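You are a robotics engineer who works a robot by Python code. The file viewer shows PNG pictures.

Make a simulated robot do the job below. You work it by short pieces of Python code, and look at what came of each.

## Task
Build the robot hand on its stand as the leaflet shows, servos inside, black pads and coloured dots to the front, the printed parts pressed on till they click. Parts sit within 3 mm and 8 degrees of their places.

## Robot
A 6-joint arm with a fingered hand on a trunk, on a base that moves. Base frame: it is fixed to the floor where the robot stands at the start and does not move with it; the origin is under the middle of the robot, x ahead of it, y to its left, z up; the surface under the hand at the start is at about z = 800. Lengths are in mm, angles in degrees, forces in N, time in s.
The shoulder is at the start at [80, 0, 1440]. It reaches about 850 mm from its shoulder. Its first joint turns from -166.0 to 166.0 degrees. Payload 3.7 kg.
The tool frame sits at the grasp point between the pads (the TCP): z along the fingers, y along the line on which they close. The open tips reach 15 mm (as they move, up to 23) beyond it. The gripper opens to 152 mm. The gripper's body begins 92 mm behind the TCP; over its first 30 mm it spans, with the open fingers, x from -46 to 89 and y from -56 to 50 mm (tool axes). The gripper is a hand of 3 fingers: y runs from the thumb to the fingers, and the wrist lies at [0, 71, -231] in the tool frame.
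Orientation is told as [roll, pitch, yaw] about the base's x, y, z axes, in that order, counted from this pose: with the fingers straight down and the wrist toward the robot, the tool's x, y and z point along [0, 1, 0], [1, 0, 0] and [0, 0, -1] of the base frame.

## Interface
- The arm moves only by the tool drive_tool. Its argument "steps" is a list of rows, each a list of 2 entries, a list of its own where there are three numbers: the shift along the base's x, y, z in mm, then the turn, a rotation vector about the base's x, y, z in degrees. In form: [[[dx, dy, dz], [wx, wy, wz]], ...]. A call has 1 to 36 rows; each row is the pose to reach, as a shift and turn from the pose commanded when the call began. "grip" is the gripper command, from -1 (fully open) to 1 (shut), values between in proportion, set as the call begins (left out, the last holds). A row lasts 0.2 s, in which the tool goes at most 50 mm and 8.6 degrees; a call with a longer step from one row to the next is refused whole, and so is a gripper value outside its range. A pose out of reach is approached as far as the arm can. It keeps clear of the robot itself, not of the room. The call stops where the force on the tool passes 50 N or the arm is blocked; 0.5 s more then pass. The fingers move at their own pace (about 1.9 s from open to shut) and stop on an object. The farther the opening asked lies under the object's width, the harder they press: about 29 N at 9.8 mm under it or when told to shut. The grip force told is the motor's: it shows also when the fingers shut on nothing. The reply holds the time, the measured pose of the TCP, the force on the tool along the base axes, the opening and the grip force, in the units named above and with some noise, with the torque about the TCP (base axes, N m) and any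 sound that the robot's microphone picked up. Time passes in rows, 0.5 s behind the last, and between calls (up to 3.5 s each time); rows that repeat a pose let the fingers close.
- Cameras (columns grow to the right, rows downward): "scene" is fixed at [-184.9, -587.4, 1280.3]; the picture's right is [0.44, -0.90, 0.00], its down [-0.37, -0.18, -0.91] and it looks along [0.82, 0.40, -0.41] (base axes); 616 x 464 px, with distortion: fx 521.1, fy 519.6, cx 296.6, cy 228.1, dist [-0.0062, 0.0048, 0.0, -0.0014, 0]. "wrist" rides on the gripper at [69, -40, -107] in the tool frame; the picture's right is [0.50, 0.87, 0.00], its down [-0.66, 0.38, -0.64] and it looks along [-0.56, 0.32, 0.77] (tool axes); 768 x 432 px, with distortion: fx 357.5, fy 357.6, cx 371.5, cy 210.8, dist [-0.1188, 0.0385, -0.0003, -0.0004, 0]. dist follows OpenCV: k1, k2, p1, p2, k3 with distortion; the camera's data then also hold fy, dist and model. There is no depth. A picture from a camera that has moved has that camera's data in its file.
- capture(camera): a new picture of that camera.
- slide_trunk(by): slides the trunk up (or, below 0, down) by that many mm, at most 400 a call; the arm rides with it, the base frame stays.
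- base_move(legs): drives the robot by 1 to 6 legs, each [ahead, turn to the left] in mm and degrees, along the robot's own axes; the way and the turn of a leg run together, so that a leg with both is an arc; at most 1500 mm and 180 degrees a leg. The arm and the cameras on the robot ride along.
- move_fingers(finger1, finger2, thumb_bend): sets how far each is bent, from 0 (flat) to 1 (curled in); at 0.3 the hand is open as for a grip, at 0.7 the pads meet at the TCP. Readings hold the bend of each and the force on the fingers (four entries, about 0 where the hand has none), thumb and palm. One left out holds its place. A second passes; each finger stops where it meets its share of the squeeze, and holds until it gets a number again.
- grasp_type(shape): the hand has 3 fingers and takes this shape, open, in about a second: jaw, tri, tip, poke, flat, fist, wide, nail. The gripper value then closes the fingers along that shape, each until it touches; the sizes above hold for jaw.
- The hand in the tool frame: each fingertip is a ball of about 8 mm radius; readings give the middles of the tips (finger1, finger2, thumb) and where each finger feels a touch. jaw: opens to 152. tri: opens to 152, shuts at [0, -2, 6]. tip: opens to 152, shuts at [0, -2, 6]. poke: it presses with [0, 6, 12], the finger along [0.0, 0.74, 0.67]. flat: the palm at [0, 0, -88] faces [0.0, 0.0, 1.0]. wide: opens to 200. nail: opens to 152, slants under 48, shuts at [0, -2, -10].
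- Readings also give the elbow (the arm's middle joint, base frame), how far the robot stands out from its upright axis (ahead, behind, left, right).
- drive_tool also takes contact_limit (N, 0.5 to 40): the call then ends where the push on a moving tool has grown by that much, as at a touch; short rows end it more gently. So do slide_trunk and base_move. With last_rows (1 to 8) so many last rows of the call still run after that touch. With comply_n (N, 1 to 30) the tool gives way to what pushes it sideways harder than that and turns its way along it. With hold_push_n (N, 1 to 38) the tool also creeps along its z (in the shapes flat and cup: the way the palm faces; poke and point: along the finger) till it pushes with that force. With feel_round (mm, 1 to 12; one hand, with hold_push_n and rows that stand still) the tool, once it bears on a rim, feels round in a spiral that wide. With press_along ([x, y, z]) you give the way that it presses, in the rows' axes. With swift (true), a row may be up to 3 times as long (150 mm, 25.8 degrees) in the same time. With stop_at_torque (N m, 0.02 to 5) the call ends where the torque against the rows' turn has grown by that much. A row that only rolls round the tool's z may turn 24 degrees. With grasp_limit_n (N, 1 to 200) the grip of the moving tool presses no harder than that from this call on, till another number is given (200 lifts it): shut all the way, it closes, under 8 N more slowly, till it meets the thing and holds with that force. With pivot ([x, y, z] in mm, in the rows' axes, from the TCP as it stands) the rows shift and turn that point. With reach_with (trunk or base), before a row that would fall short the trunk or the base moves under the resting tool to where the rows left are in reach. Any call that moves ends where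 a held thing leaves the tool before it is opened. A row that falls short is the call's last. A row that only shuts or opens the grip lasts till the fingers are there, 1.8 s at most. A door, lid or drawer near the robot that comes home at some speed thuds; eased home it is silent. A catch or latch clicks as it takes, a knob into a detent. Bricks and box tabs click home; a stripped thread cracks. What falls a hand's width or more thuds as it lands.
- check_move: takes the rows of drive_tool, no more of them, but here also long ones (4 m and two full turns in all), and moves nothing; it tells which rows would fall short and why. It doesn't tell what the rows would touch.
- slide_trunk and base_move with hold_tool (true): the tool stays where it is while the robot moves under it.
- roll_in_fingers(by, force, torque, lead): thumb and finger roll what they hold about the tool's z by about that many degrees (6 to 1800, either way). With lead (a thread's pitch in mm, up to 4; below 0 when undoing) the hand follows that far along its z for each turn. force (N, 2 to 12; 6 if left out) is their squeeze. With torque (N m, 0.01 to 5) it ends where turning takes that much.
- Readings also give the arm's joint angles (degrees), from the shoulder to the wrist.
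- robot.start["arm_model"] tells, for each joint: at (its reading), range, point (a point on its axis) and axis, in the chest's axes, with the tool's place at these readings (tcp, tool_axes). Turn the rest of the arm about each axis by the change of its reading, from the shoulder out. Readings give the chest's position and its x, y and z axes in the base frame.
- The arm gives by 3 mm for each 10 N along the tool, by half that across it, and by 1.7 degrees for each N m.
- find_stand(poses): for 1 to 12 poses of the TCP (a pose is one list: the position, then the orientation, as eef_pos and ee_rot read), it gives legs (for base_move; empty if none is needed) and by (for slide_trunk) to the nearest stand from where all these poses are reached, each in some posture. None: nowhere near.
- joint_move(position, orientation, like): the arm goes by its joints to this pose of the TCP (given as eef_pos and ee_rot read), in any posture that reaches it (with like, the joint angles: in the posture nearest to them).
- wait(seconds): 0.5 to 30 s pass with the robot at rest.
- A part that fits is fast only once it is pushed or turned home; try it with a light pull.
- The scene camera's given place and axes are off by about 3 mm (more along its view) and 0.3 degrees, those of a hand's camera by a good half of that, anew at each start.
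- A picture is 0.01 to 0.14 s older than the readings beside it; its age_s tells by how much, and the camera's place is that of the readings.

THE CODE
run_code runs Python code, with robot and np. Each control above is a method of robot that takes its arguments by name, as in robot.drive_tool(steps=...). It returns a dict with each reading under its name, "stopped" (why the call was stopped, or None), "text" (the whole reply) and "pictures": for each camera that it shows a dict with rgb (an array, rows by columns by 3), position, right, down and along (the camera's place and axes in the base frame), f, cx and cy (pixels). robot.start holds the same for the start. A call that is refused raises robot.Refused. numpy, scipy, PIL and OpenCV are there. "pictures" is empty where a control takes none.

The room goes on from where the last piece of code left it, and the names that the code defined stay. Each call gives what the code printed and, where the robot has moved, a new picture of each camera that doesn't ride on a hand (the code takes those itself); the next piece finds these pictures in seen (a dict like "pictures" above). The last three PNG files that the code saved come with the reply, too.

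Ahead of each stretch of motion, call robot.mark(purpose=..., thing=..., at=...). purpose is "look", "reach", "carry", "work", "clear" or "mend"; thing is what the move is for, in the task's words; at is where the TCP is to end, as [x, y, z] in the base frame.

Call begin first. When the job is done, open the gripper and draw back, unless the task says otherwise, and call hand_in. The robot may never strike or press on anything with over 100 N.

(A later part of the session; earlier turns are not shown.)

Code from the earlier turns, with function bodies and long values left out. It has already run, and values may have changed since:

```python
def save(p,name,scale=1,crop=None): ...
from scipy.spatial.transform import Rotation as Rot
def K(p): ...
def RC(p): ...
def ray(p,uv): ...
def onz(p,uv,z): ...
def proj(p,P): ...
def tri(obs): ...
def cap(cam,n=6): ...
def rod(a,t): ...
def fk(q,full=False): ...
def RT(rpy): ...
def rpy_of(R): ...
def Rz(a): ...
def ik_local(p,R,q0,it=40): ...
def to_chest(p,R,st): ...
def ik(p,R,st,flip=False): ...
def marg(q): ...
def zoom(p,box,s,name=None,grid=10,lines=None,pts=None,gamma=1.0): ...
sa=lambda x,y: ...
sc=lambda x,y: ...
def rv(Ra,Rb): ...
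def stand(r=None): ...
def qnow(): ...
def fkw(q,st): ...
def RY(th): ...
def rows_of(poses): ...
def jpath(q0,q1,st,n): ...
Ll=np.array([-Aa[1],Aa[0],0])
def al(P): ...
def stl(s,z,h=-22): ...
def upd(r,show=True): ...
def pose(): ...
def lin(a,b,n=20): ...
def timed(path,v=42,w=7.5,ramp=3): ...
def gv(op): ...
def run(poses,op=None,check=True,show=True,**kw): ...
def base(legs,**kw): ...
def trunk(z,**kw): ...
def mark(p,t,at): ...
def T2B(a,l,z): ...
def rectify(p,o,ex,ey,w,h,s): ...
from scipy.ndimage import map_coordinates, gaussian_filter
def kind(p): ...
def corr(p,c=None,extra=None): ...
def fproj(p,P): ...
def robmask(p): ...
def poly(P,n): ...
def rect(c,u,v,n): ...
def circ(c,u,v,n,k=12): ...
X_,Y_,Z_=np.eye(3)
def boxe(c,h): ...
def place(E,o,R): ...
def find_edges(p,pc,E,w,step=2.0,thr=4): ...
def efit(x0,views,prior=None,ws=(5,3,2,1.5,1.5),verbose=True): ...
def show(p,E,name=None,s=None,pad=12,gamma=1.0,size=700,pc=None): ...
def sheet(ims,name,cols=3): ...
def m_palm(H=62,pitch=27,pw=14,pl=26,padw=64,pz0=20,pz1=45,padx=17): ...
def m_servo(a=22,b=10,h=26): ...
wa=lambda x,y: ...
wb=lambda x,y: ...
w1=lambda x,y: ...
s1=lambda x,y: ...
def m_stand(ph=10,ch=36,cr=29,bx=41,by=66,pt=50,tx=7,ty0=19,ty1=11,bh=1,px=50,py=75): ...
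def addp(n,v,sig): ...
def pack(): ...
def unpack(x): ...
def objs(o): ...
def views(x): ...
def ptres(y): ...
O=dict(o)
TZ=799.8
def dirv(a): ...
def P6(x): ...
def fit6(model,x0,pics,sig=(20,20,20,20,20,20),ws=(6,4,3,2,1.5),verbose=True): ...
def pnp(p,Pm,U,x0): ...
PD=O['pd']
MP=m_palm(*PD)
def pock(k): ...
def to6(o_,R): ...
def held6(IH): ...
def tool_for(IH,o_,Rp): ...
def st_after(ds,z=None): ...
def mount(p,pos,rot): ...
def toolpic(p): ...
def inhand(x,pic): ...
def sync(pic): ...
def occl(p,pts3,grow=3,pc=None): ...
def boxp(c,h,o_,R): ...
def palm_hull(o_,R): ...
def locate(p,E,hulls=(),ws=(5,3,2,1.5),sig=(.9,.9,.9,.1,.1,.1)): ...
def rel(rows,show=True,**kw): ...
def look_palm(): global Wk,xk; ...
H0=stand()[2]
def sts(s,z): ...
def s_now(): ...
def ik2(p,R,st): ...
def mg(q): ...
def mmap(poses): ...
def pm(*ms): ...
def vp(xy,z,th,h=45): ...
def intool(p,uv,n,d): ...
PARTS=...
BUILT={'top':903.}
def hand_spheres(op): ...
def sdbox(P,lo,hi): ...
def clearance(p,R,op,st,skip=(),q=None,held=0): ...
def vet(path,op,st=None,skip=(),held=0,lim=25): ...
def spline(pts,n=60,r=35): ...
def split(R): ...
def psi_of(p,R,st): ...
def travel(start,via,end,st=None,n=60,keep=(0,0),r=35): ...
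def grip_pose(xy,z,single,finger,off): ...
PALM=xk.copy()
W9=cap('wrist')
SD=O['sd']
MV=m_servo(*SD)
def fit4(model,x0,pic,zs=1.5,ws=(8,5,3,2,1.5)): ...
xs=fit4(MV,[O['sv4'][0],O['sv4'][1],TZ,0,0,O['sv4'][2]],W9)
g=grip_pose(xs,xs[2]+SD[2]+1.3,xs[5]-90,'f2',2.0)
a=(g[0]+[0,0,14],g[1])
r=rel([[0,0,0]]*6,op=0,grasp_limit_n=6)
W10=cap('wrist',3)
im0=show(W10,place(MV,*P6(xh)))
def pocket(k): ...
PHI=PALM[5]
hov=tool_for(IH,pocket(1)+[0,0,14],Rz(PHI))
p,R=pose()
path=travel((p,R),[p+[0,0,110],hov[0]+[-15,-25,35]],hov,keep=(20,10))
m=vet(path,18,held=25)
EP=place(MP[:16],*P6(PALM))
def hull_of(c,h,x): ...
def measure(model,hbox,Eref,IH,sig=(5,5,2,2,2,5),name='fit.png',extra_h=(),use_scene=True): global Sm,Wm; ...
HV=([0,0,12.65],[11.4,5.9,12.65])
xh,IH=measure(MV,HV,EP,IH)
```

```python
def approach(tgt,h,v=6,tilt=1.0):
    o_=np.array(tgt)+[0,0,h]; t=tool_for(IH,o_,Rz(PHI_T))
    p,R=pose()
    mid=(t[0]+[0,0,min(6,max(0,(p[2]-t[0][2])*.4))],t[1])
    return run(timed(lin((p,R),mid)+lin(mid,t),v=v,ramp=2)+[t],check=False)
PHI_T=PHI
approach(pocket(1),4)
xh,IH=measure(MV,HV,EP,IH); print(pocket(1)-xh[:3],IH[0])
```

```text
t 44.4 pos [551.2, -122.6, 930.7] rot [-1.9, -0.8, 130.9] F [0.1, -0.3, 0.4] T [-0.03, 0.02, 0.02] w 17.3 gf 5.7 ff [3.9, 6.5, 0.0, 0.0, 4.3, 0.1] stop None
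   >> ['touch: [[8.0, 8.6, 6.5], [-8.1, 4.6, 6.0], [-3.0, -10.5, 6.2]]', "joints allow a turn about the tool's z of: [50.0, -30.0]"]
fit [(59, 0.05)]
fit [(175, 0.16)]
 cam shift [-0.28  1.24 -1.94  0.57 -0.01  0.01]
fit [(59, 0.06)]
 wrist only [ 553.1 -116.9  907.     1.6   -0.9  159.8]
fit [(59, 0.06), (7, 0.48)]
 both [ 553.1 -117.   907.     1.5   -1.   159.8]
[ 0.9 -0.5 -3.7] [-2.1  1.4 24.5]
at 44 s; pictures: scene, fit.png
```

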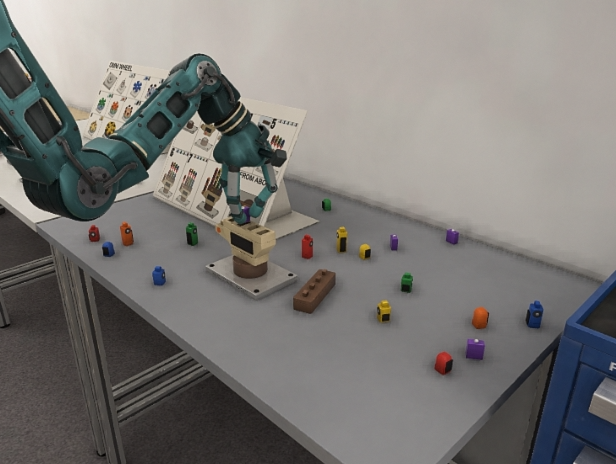

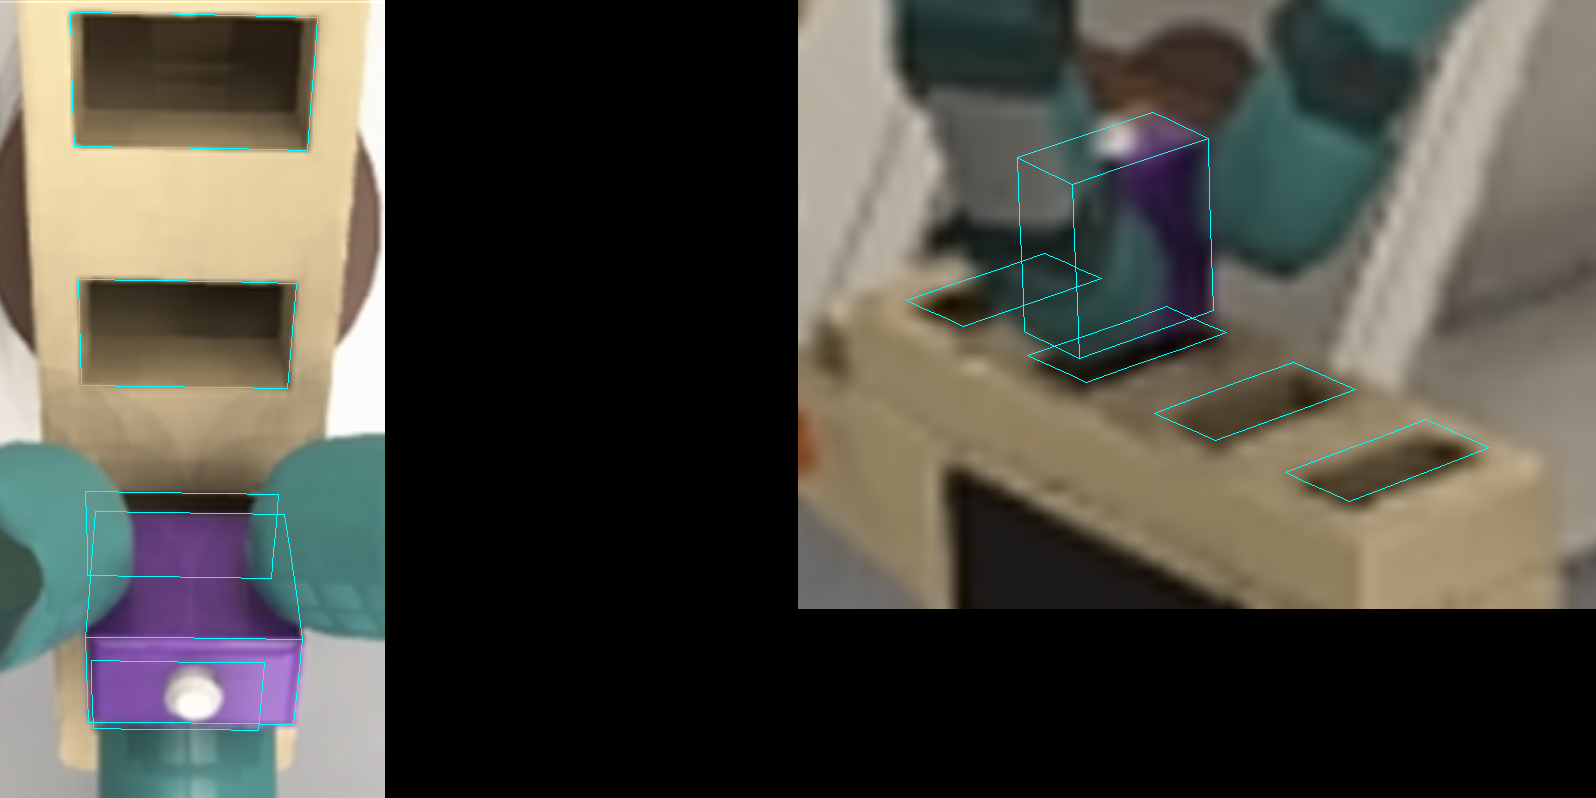

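```python
mark('work','servo',pose()[0]+[0,0,-14])
d=[0.7,-0.2]
z0=pose()[0][2]
r=rel([d+[0]]+[d+[-z] for z in np.arange(1.5,15.1,1.5)],contact_limit=2.5)
xh,IH2=measure(MV,HV,EP,IH); print(pocket(1)-xh[:3],IH2[0])
```

```text
t 46.2 pos [551.8, -122.0, 927.2] rot [-1.9, -0.8, 130.9] F [0.5, -1.1, 0.5] T [0.01, 0.0, -0.02] w 17.2 gf 6.2 ff [3.8, 6.5, 0.0, 0.0, 4.6, 0.0] stop stopped in row 7: the force on the tool changed by as much as was asked; the commanded pose now lies on the row's line, as far along as the tool got
   >> ['touch: [[7.6, 9.0, 5.9], [-8.5, 4.9, 5.5], [-3.2, -11.0, 5.3]]', "joints allow a turn about the tool's z of: [50.0, -30.0]", "stopped in row 7: the force on the tool changed by as much as was asked; the commanded pose now lies on the row's line, as far along as the tool got"]
fit [(59, 0.06)]
fit [(164, 0.19)]
 cam shift [ 0.24 -0.04 -1.14  0.12 -0.01 -0.02]
fit [(59, 0.06)]
 wrist only [ 553.9 -117.8  902.6   -0.5   -0.7  159.7]
fit [(60, 0.06), (6, 0.17)]
 both [ 554.  -117.8  902.7   -0.6   -0.8  159.6]
[0.  0.3 0.6] [-1.2  0.7 24.2]
at 46 s; pictures: scene, fit.png
```

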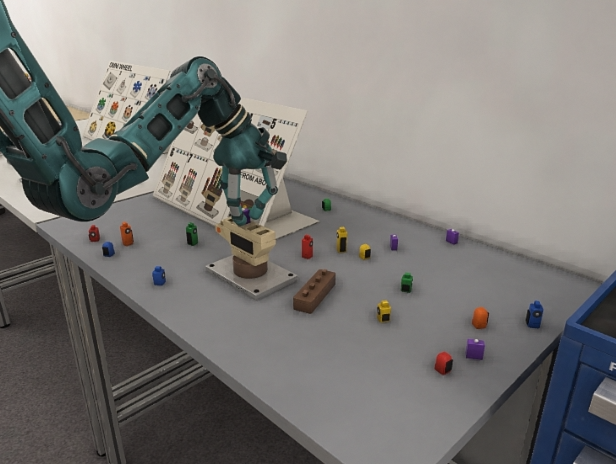

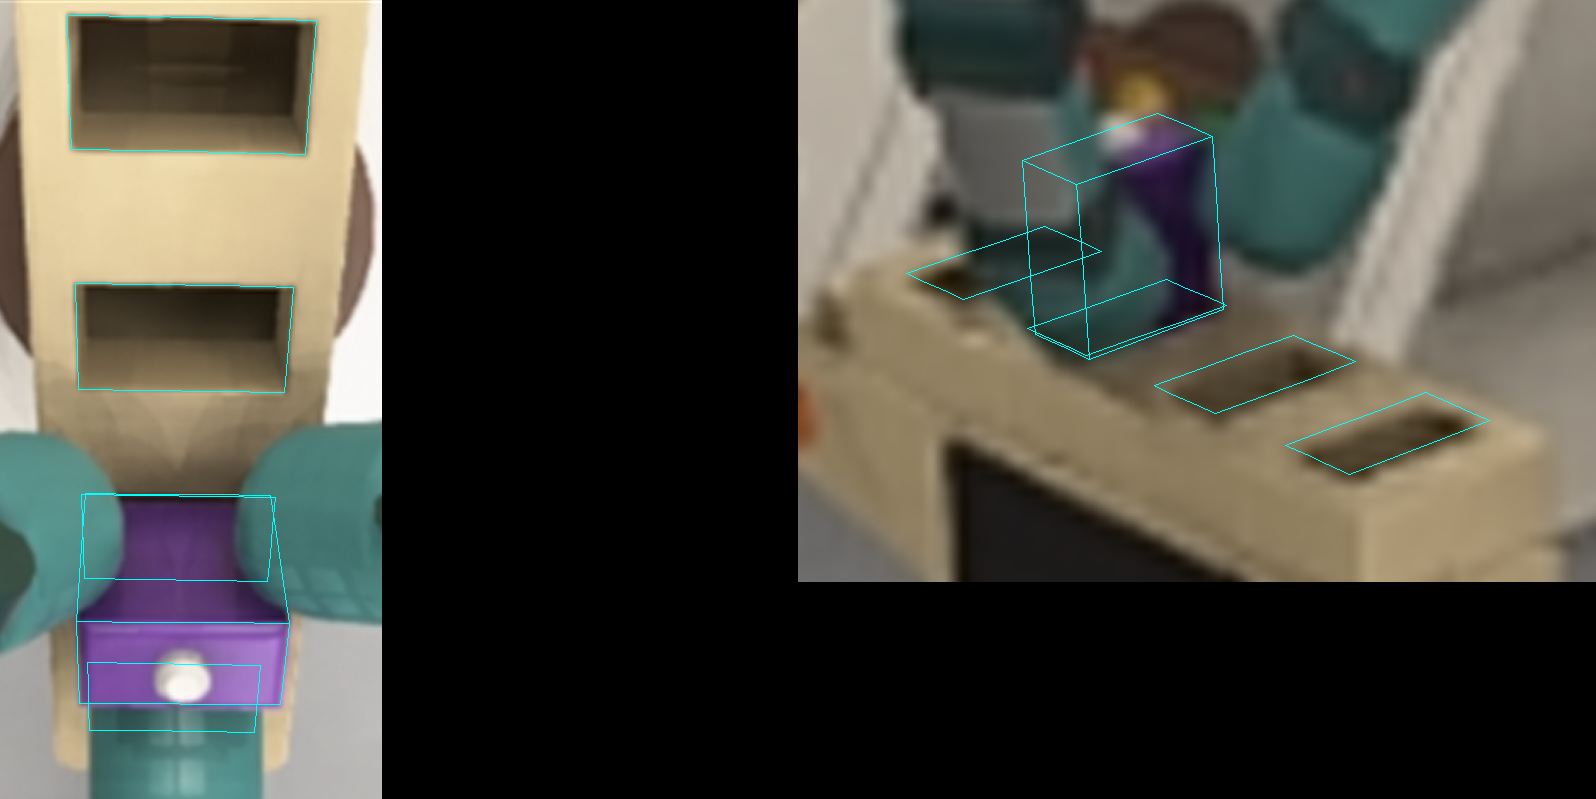

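```python
zoom(Wm,(335,130,420,220),11,'a.png',gamma=.7)
pc=corr(Wm); a=Wm['f32']
for v in range(140,156): print(v,a[v,372:382].mean(0), al(onz(pc,(377,v),pocket(1)[2]))[1]-al(pocket(1))[1])
```

```text
140 [96.5 83.8 64.6] -9.414364203823155
141 [93.2 81.  62.3] -8.93991426604083
142 [91.4 79.5 61.4] -8.46355399950103
143 [89.1 77.3 59.7] -7.985269304915974
144 [88.1 76.6 59.9] -7.505045944139397
145 [82.8 71.8 57.3] -7.022869538111024
146 [61.3 50.7 42.3] -6.5387255669991475
147 [36.2 23.8 27.2] -6.052599365733542
148 [47.6 30.7 49.9] -5.5644761242470935
149 [62.4 40.2 73.9] -5.074340885243686
150 [64.5 38.5 81.3] -4.5821785424469255
151 [66.6 38.5 85.2] -4.087973838822293
152 [68.9 39.9 88.3] -3.5917113647717684
153 [71.9 42.2 91.8] -3.093375556300913
154 [75.5 45.  96. ] -2.59295069315813
155 [ 78.9  47.7 100. ] -2.0904208969449485
at 46 s; pictures: a.png
```

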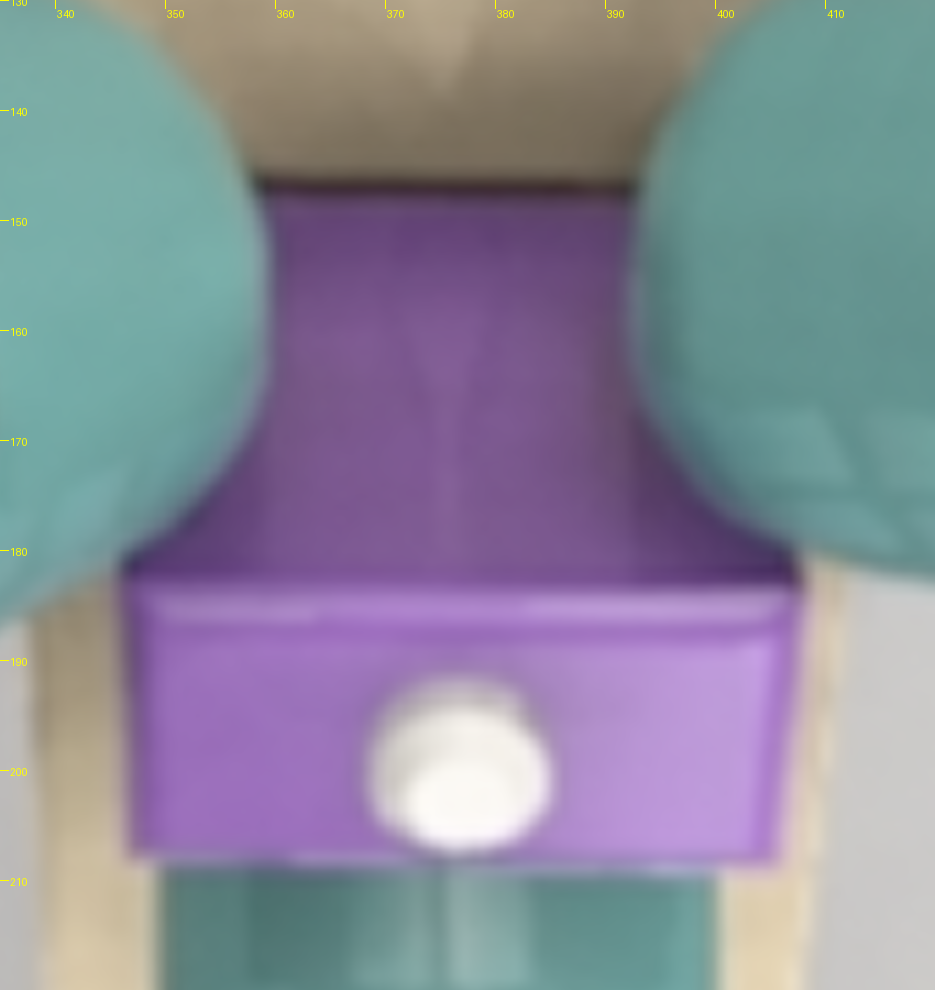

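```python
d=-Ll*0.7
r=rel([d*.5,d,d,d,d,d],hold_push_n=2.5,press_along=[0,0,-1])
```

```text
t 47.9 pos [551.4, -122.0, 923.0] rot [-1.9, -0.8, 130.9] F [0.4, -0.5, -0.2] T [0.04, -0.01, 0.0] w 17.3 gf 6.0 ff [3.5, 6.2, 0.1, 0.1, 4.4, 0.1] stop None
   >> ['mean force: [0.72, -0.3, -0.1]', 'touch: [[8.3, 9.0, 5.8], [-7.7, 5.0, 5.3], [-3.1, -10.5, 6.0]]', "joints allow a turn about the tool's z of: [60.0, -30.0]"]
at 48 s; pictures: scene
```

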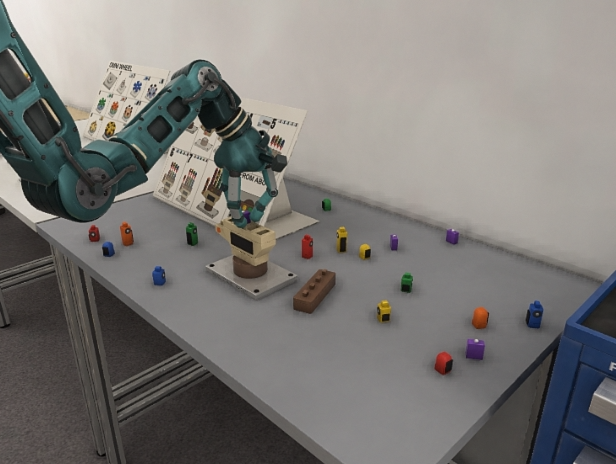

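```python
r=rel([[0,0,-z] for z in np.arange(1.5,9.1,1.5)],contact_limit=2.5)
p,R=pose()
mark('clear','servo',p+[0,0,35])
run([(p+[0,0,1],R)]*3+timed(lin((p,R),(p+[0,0,35],R)),v=20),op=30,check=False)
W12=cap('wrist',3); S6=cap('scene')
Wl=locate(W12,EP[8:]); xs=fit6(MV[:],np.r_[pocket(1)-[0,0,12],0,0,PHI],[Wl],sig=(1,1,5,.5,.5,1)); print(xs,pocket(1))
sheet([show(Wl,np.r_[EP,place(MV,*P6(xs))],size=900),show(S6,np.r_[EP,place(MV,*P6(xs))],size=900)],'fit.png')
```

```text
t 49.3 pos [552.0, -123.2, 919.7] rot [-1.9, -0.8, 130.9] F [0.8, -0.2, 0.3] T [-0.04, -0.02, -0.03] w 18.1 gf 6.2 ff [3.1, 6.3, 0.1, 0.0, 5.3, 0.0] stop stopped in row 5: the force on the tool changed by as much as was asked; the commanded pose now lies on the row's line, as far along as the tool got
   >> ['touch: [[7.6, 8.6, 5.7], [-7.7, 4.9, 6.5], [-1.8, -10.8, 6.9]]', "joints allow a turn about the tool's z of: [60.0, -30.0]", "stopped in row 5: the force on the tool changed by as much as was asked; the commanded pose now lies on the row's line, as far along as the tool got"]
t 51.3 pos [551.1, -123.2, 954.8] rot [-2.0, -0.8, 130.9] F [0.4, 0.8, 0.1] T [0.02, -0.01, -0.01] w 30.1 gf 0.1 ff [0.1, 0.0, 0.0, 0.0, 0.0, 0.0] stop None
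   >> ["joints allow a turn about the tool's z of: [50.0, -30.0]"]
fit [(44, 0.12)]
 cam shift [-0.73 -0.82 -0.27 -0.02  0.01  0.01]
fit [(89, 0.24)]
[ 553.5 -117.7  895.6    3.1    0.1  160.3] [ 554.  -117.5  903.3]
at 51 s; pictures: scene, fit.png
```

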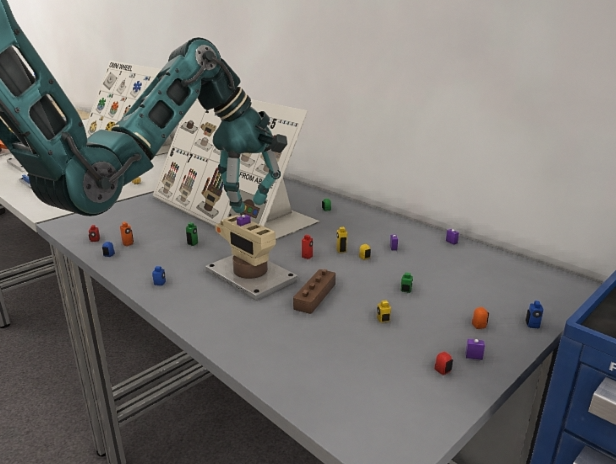

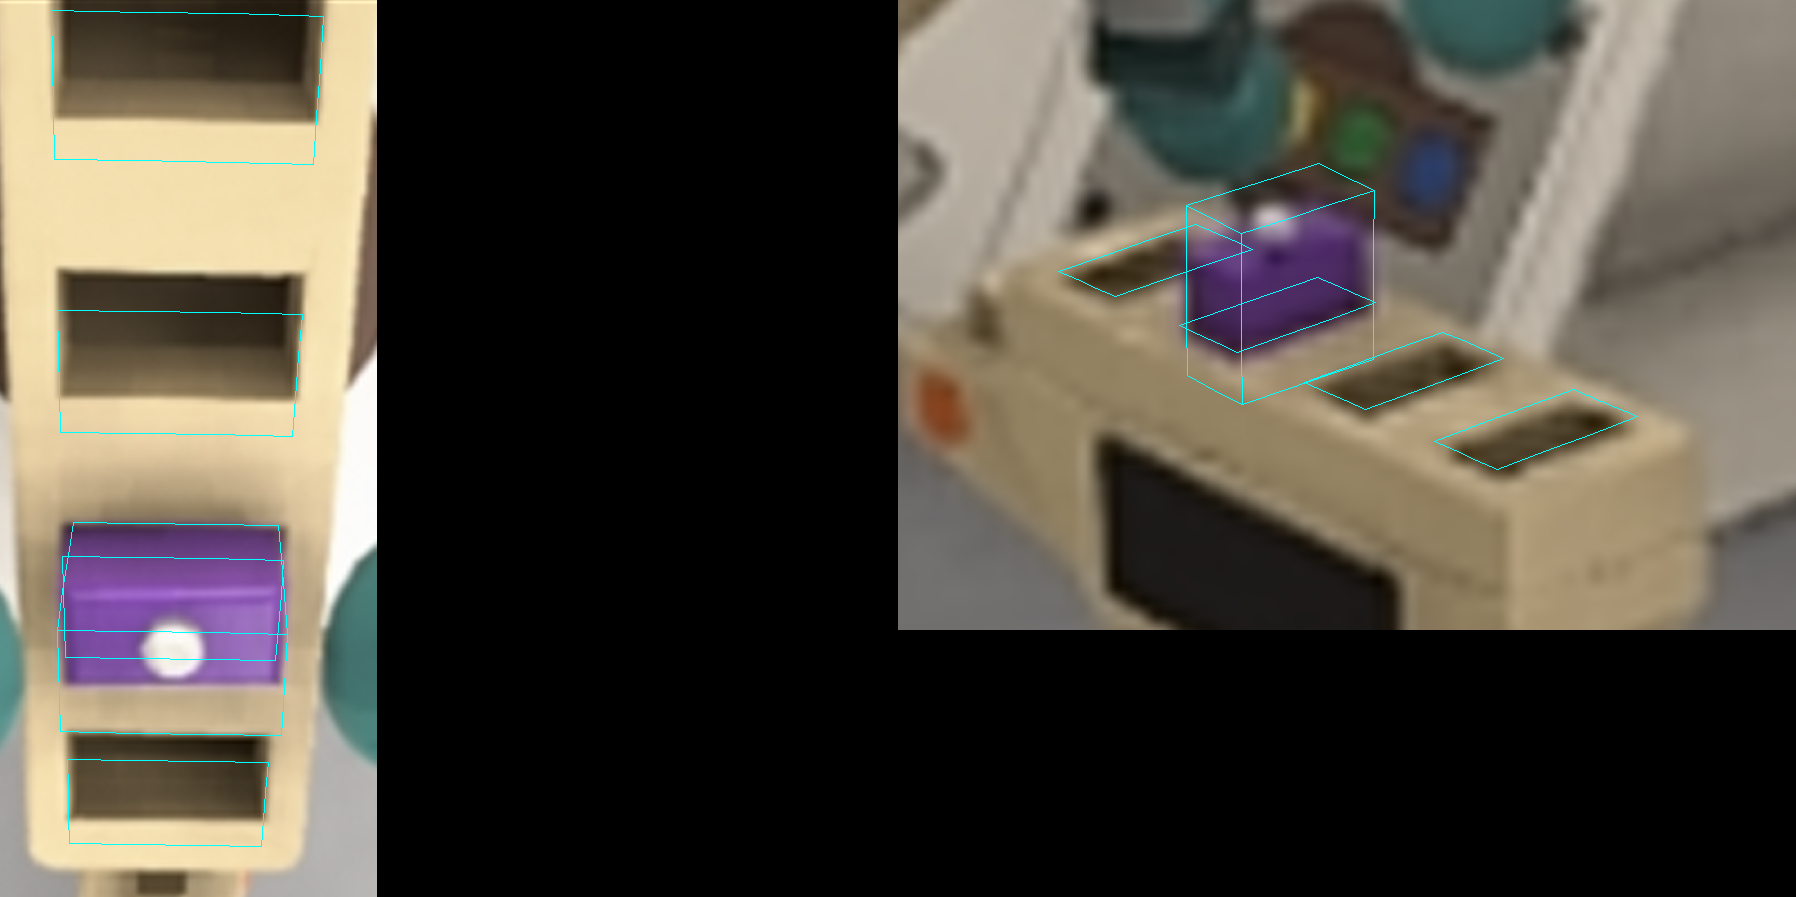

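```python
print(toolpic(W12)[0],W12['age_s'])
for i in range(4):
    w=robot.capture(camera='wrist')['pictures']['wrist']; print(w['position'],w['age_s'],np.abs(w['rgb']-W12['f32']).mean())
Wl=locate(W12,EP[[0,1,2,3,8,9,10,11,12,13,14,15]],ws=(14,10,6,3,2,1.5),sig=(4,4,4,.1,.1,.1))
xs=fit6(MV[:],np.r_[pocket(1)-[0,0,12],0,0,PHI],[Wl],sig=(1,1,5,.5,.5,1)); print(xs,pocket(1))
sheet([show(Wl,np.r_[EP,place(MV,*P6(xs))],size=900),show(S6,np.r_[EP,place(MV,*P6(xs))],size=900)],'fit.png')
```

```text
[ 552.4 -123.7  954.6] 0.028
[ 524.4 -203.  1058.2] 0.028 13.321867
[ 524.4 -203.  1058.2] 0.028 5.0184784
[ 524.4 -203.  1058.2] 0.028 1.0071542
[ 524.4 -203.  1058.2] 0.028 3.7267635
fit [(176, 0.13)]
 cam shift [ 0.56  2.58  0.18 -0.01  0.01  0.04]
fit [(106, 0.13)]
[ 554.  -119.   891.2   -2.1   -0.2  160.9] [ 554.  -117.5  903.3]
at 51 s; pictures: fit.png
```

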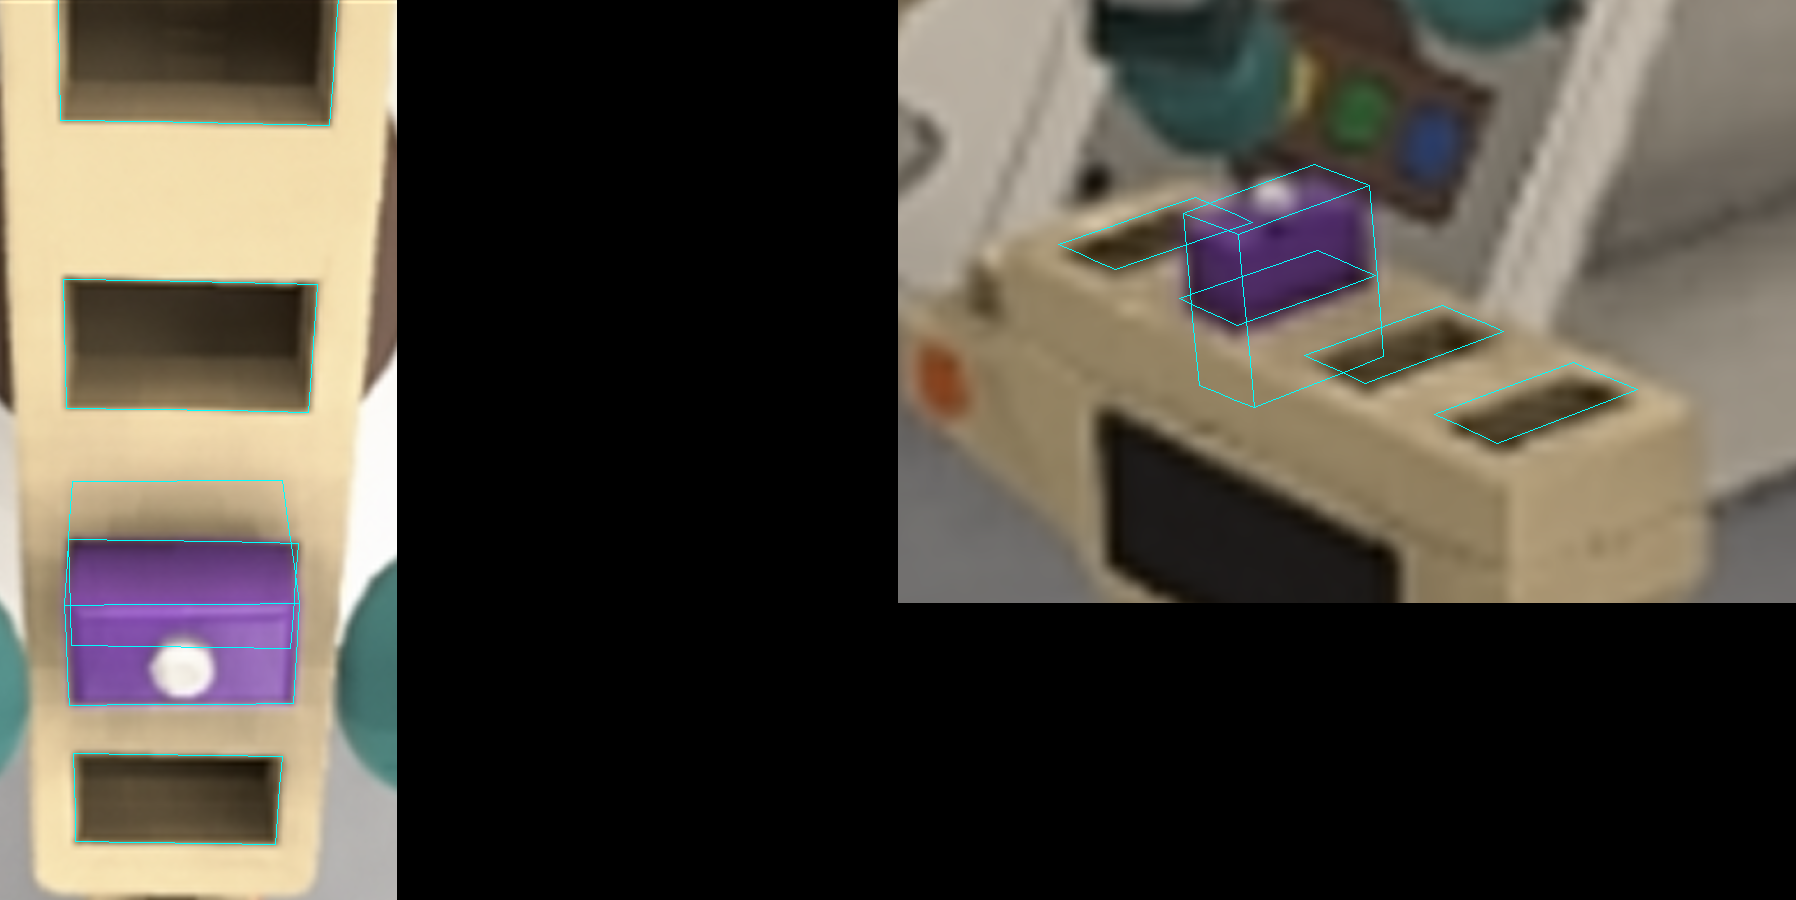

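```python
BUILT['top']=920.
def locate(p,E,hulls=(),ws=(3,2,1.5),sig=(1.2,1.2,1.2,.1,.1,.1),rng=5):
    q=occl(p,hulls); sig=np.array(sig); pc=corr(p)
    # coarse: best image shift of the edge pattern
    mid=(E[:,0]+E[:,1])/2; v=pc['position']-mid; vis=np.maximum((v*E[:,2]).sum(1),(v*E[:,3]).sum(1))>0
    t=np.linspace(.15,.85,8)[None,:,None]; P=(E[vis,0][:,None]*(1-t)+E[vis,1][:,None]*t).reshape(-1,3); Dd=np.repeat(E[vis,1]-E[vis,0],8,0)
    a=gaussian_filter(p['f32'],(1,1,0)); gy,gx=np.gradient(a,axis=(0,1)); best=(-1,None)
    u0=fproj(pc,P); d=fproj(pc,P+Dd*.01)-u0; d/=np.linalg.norm(d,axis=1,keepdims=True); H,W=a.shape[:2]
    right=np.array(pc['right']); fw=np.cross(Z_,right); fw/=np.linalg.norm(fw)
    for i in np.arange(-rng,rng+.1,.5):
        for j in np.arange(-rng,rng+.1,.5):
            e=right*i+fw*j; u=fproj(pc,P-e).round().astype(int); ok=(u[:,0]>1)&(u[:,0]<W-2)&(u[:,1]>1)&(u[:,1]<H-2); u=u[ok]; m=q['mask'][u[:,1],u[:,0]]==0
            g=np.linalg.norm(-gx[u[:,1],u[:,0]]*d[ok,1:2]+gy[u[:,1],u[:,0]]*d[ok,0:1],axis=1)
            s=(np.minimum(g,30)*m).sum()*np.exp(-.5*(i*i+j*j)/64)
            if s>best[0]: best=(s,e)
    e=efit(np.r_[best[1],0,0,0],lambda y:[(q,corr(p,None,y),E)],lambda y:y/sig*.6,ws=ws)
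    with np.printoptions(precision=2): print(' cam shift',e)
    out=dict(p); Rr=Rot.from_rotvec(np.radians(e[3:])).as_matrix(); out['position']=p['position']+e[:3]
    for k in('right','down','along'): out[k]=Rr@p[k]
    return out
def ride(ps,ds,dz,op,skip=(),held=0):
    """clearance while base and trunk carry the arm"""
    st=stand(); q=ik2(*ps,st); best={}
    for t in np.linspace(0,1,10):
        s2=st_after(ds*t,st[3]+dz*t); p=ps[0]+dirv(st[2])*ds*t+[0,0,dz*t]
        for k,v in clearance(p,ps[1],op,s2,skip,q,held).items(): best[k]=min(best.get(k,1e9),v)
    print('ride',{k:round(v) for k,v in best.items() if v<30}); return min(best.values())
def ok(m,c=3): 
    if not(m[0]>2 and m[1]>c and m[2]<15): raise RuntimeError('path not clear %s'%(m,))
hov=grip_pose(O['sv3'],TZ+25.3+46,15.6,'f2',2); ds=115
pre=(hov[0]-dirv(H0)*ds,hov[1]); p,R=pose()
path=travel((p,R),[p+[-25,-50,12],pre[0]+[15,40,45]],pre); ok(vet(path,44)); assert ride(pre,ds,0,44)>12
mark('reach','servo',hov[0])
run(timed(path),op=40); base([[ds,0]])
W13=cap('wrist',3); save(W13,'w.png',2)
xs=fit4(MV,[O['sv3'][0],O['sv3'][1],TZ,0,0,O['sv3'][2]],W13); print(xs,toolpic(W13)[0]); show(W13,place(MV,*P6(xs)),'fit.png')
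```

```text
turn -55 lean 0
vet: joint margin 20, largest joint step 3, {'built': 22}
ride {'sv3': 29}
t 54.5 pos [373.9, -501.3, 870.7] rot [-0.2, 0.0, 75.7] F [0.3, 0.1, 0.0] T [0.02, 0.0, -0.03] w 39.4 gf 0.1 ff [0.0, 0.0, 0.0, 0.0, 0.0, 0.0] stop None
   >> ["joints allow a turn about the tool's z of: [50.0, -30.0]"]
t 55.9 pos [476.8, -545.5, 872.3] rot [-0.4, 0.0, 76.0] F [0.4, 0.1, 0.2] T [0.02, 0.0, 0.02] w 39.4 gf 0.1 ff [0.0, 0.0, 0.0, 0.1, 0.0, 0.1] stop None
stand [ 149.8  -53.7  -23.4 1382.2] [149.7, -51.3, -23.2] [553.0, 268.0, 304.0, 393.0]
fit [(99, 0.2)]
[ 480.4 -547.   800.1    0.    -0.   104.4] [ 478.6 -543.3  873.1]
at 56 s; pictures: scene, w.png, fit.png
```

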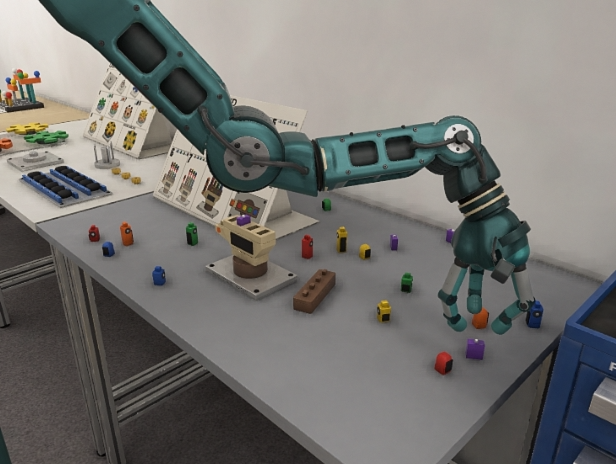

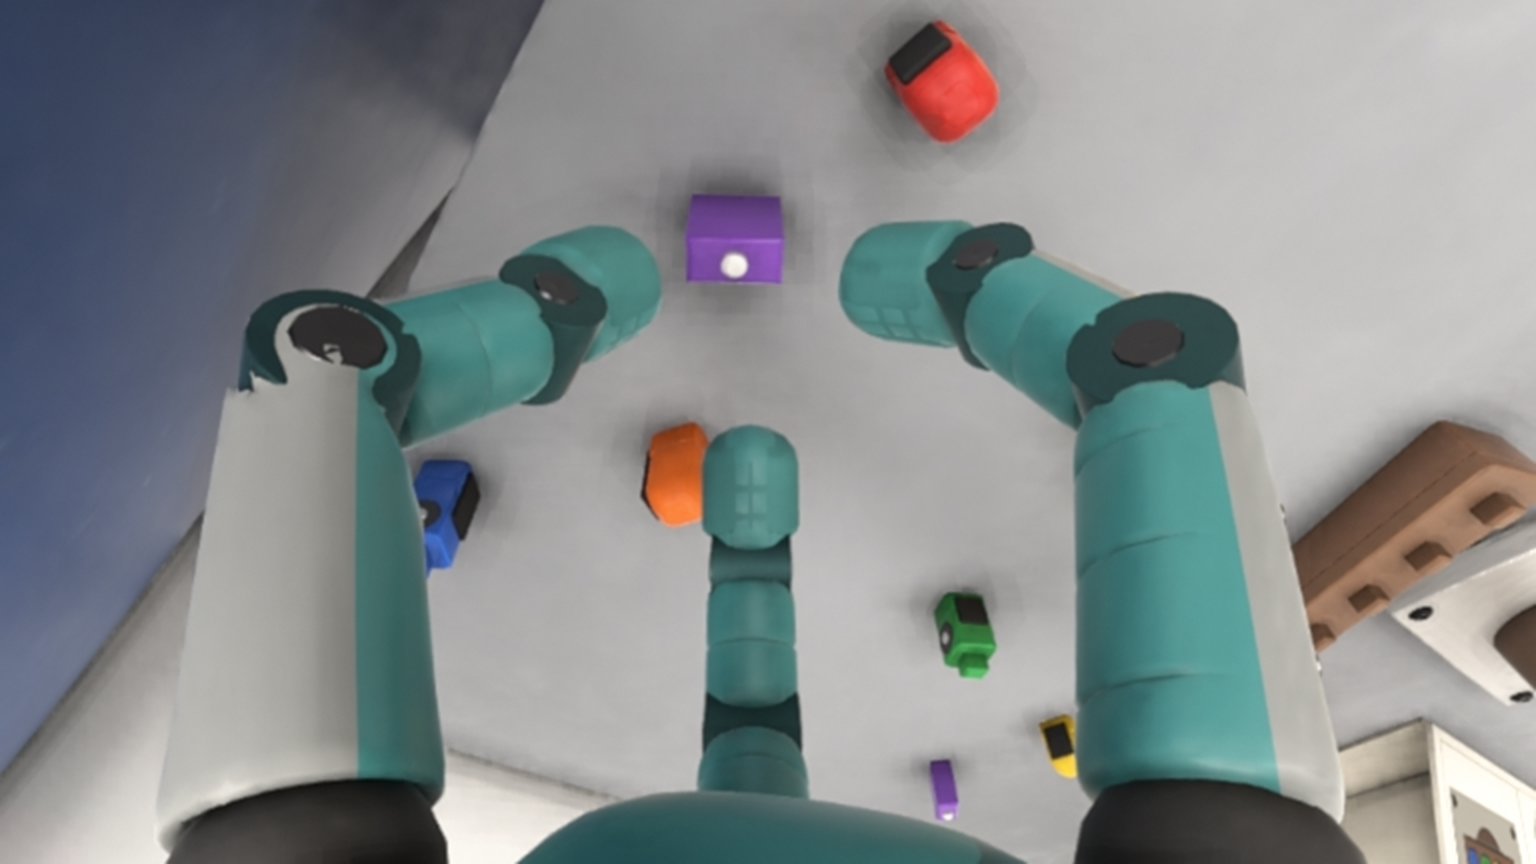

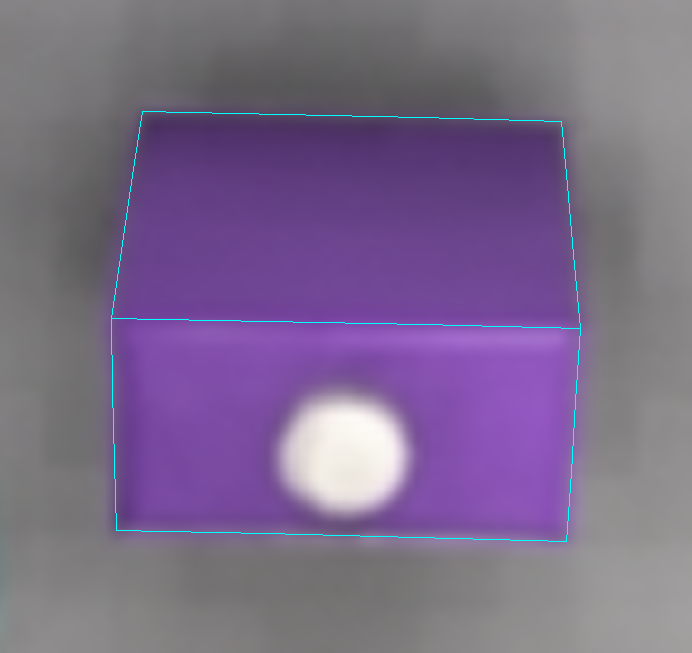

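```python
def pick(name,model,xs,pic,side,finger,off,zg,op,force,nclose=6,gp=None):
    global Wg
    gp=gp or (lambda xs: grip_pose(xs,xs[2]+zg,xs[5]+side,finger,off))
    sync(pic); g=gp(xs); a=(g[0]+[0,0,13],g[1]); vet(lin(pose(),a,4)+lin(a,g,3),op,skip=(name,))
    m=(a[0]+[0,0,max(3,.4*(pose()[0][2]-a[0][2]))],a[1])
    run(timed(lin(pose(),m)+lin(m,a),v=16,ramp=2)+[a],op=op,show=False)
    W=cap('wrist',2); xs=fit4(model,xs,W,ws=(7,4,2,1.5)); sync(W); g=gp(xs); print('seen',xs,'shift',g[0]-pose()[0])
    im=show(W,place(model,*P6(xs)),size=600,pad=25)
    m=(g[0]+[0,0,7],g[1])
    run(timed(lin(pose(),m)+lin(m,g),v=6,ramp=1),check=False)
    r=rel([[0,0,0]]*nclose,op=0,grasp_limit_n=force); print(r['fingertips'],r['bend'])
    Wg=cap('wrist',3)
    xh=fit6(model,xs,[Wg],sig=(3,3,1,1,1,8),ws=(7,4,2,1.5)); I=inhand(xh,Wg); print('held',xh,I[0])
    sheet([im,show(Wg,place(model,*P6(xh)),size=600,pad=25)],'pick.png'); PARTS.pop(name,None)
    return I
IH=pick('sv3',MV,xs,W13,-90,'f2',1.5,SD[2]+1.6,36,6)
```

```text
vet: joint margin 26, largest joint step 3, {'table': 12, 'red_tip': 13}
fit [(117, 0.14)]
seen [ 481.8 -547.7  800.3   -0.    -0.   104.8] shift [ -2.5   1.3 -10.1]
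t 58.0 pos [477.9, -548.8, 827.9] rot [0.2, -0.1, 74.9] F [-0.5, -0.1, -0.2] T [-0.01, 0.03, -0.01] w 34.7 gf 0.1 ff [0.0, 0.1, 0.0, 0.0, 0.0, 0.1] stop None
   >> ["joints allow a turn about the tool's z of: [30.0, -30.0]"]
t 60.5 pos [477.8, -548.8, 827.9] rot [0.2, -0.1, 74.8] F [1.2, -0.3, 0.0] T [-0.02, -0.04, 0.02] w 16.2 gf 4.2 ff [2.0, 5.0, 0.1, 0.1, 3.4, 0.1] stop None
   >> ['mean force: [0.0, 0.17, 0.02]', 'touch: [[5.5, 9.3, 6.0], [-9.0, 5.8, 5.7], [-4.1, -10.1, 6.0]]', "joints allow a turn about the tool's z of: [30.0, -30.0]"]
[[11.0, 5.8, 4.4], [-15.2, 9.2, 6.4], [-0.5, -15.5, 6.1]] [0.68, 0.65, 0.66]
fit [(44, 0.08)]
held [ 483.5 -547.3  799.3   -2.4    3.7  101.1] [-4.   3.2 29. ]
at 61 s; pictures: scene, pick.png
```

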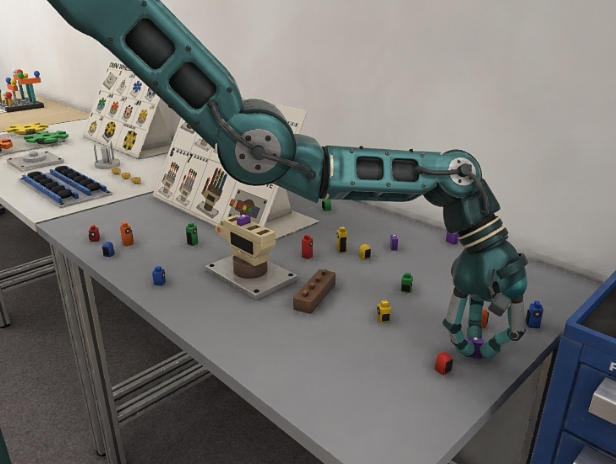

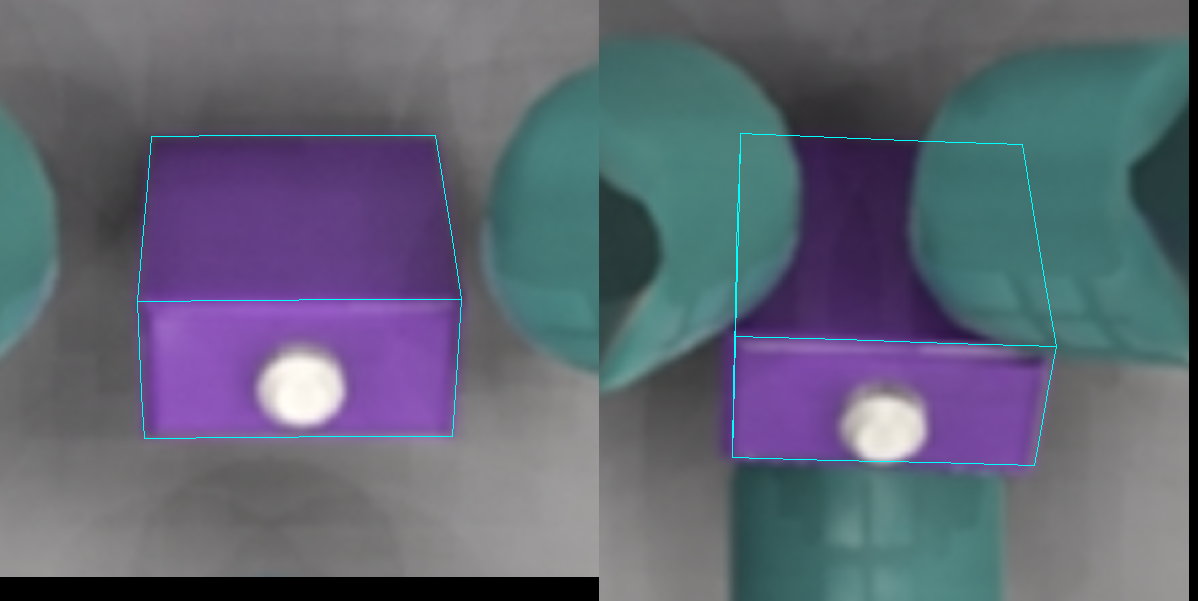

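```python
def chroma(p,lw=.35):
    q=dict(p); a=p['f32']; q['lin']=np.stack([a[...,0]-a[...,1],a[...,2]-a[...,1],a.mean(2)*lw*1.7],-1); q['mask']=robmask(p); return q
_fit6=fit6
def fit6(model,x0,pics,lw=.35,**k): return _fit6(model,x0,[chroma(p,lw) for p in pics],**k)
xh=fit6(MV,[481.8,-547.7,800.3,0,0,103],[Wg],sig=(3,3,.7,1,1,8),ws=(9,7,4,3,2,1.5)); IH=inhand(xh,Wg); print(xh,IH[0])
im0=show(Wg,place(MV,*P6(xh)),'fit0.png',pad=20)
hov=tool_for(IH,pocket(0)+[0,0,22],Rz(PHI)); print(hov[0],rpy_of(hov[1]))
p,R=pose()
path=travel((p,R),[p+[0,0,120],hov[0]+[-20,-50,25]],hov,keep=(20,10)); ok(vet(path,18,held=28),0)
mark('carry','servo',hov[0]-[0,0,28])
run(timed(path)+[hov])
EPf=EP[[8,9,10,11,12,13,14,15]]
def seated(k): return place(MV,pocket(k)-[0,0,12],Rz(PHI))
xh,IH=measure(MV,HV,EPf,IH); print(pocket(0)-xh[:3],IH[0]); save(Wm,'w.png',2)
```

```text
fit [(45, 0.1)]
[ 482.5 -547.6  801.2   -0.7    3.3  101.7] [-3.1  2.7 27.1]
[562.5 -97.6 951.9] [ -2.8  -1.6 133. ]
turn 58 lean 0
vet: joint margin 10, largest joint step 3, {'table': 8, 'built': 2, 'red_tip': 21}
t 64.6 pos [562.8, -98.0, 952.0] rot [-3.0, -1.9, 133.0] F [-0.3, -0.4, -0.3] T [0.05, -0.02, 0.01] w 15.5 gf 3.9 ff [2.3, 5.8, 0.0, 0.1, 3.7, 0.0] stop None
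   >> ['touch: [[5.7, 10.1, 4.8], [-9.1, 6.5, 5.9], [-3.9, -9.4, 5.5]]', "joints allow a turn about the tool's z of: [20.0, -30.0]"]
fit [(43, 0.06)]
fit [(44, 0.09)]
 cam shift [-0.59  1.9  -2.36  0.01  0.01 -0.01]
fit [(43, 0.05)]
 wrist only [564.7 -88.9 925.3   3.1  -1.  159. ]
fit [(43, 0.06), (4, 0.41)]
 both [564.7 -88.8 925.2   3.1  -0.8 159.1]
[ -1.3  -3.4 -22.1] [-3.6  3.1 26.7]
at 65 s; pictures: scene, fit0.png, fit.png, w.png
```

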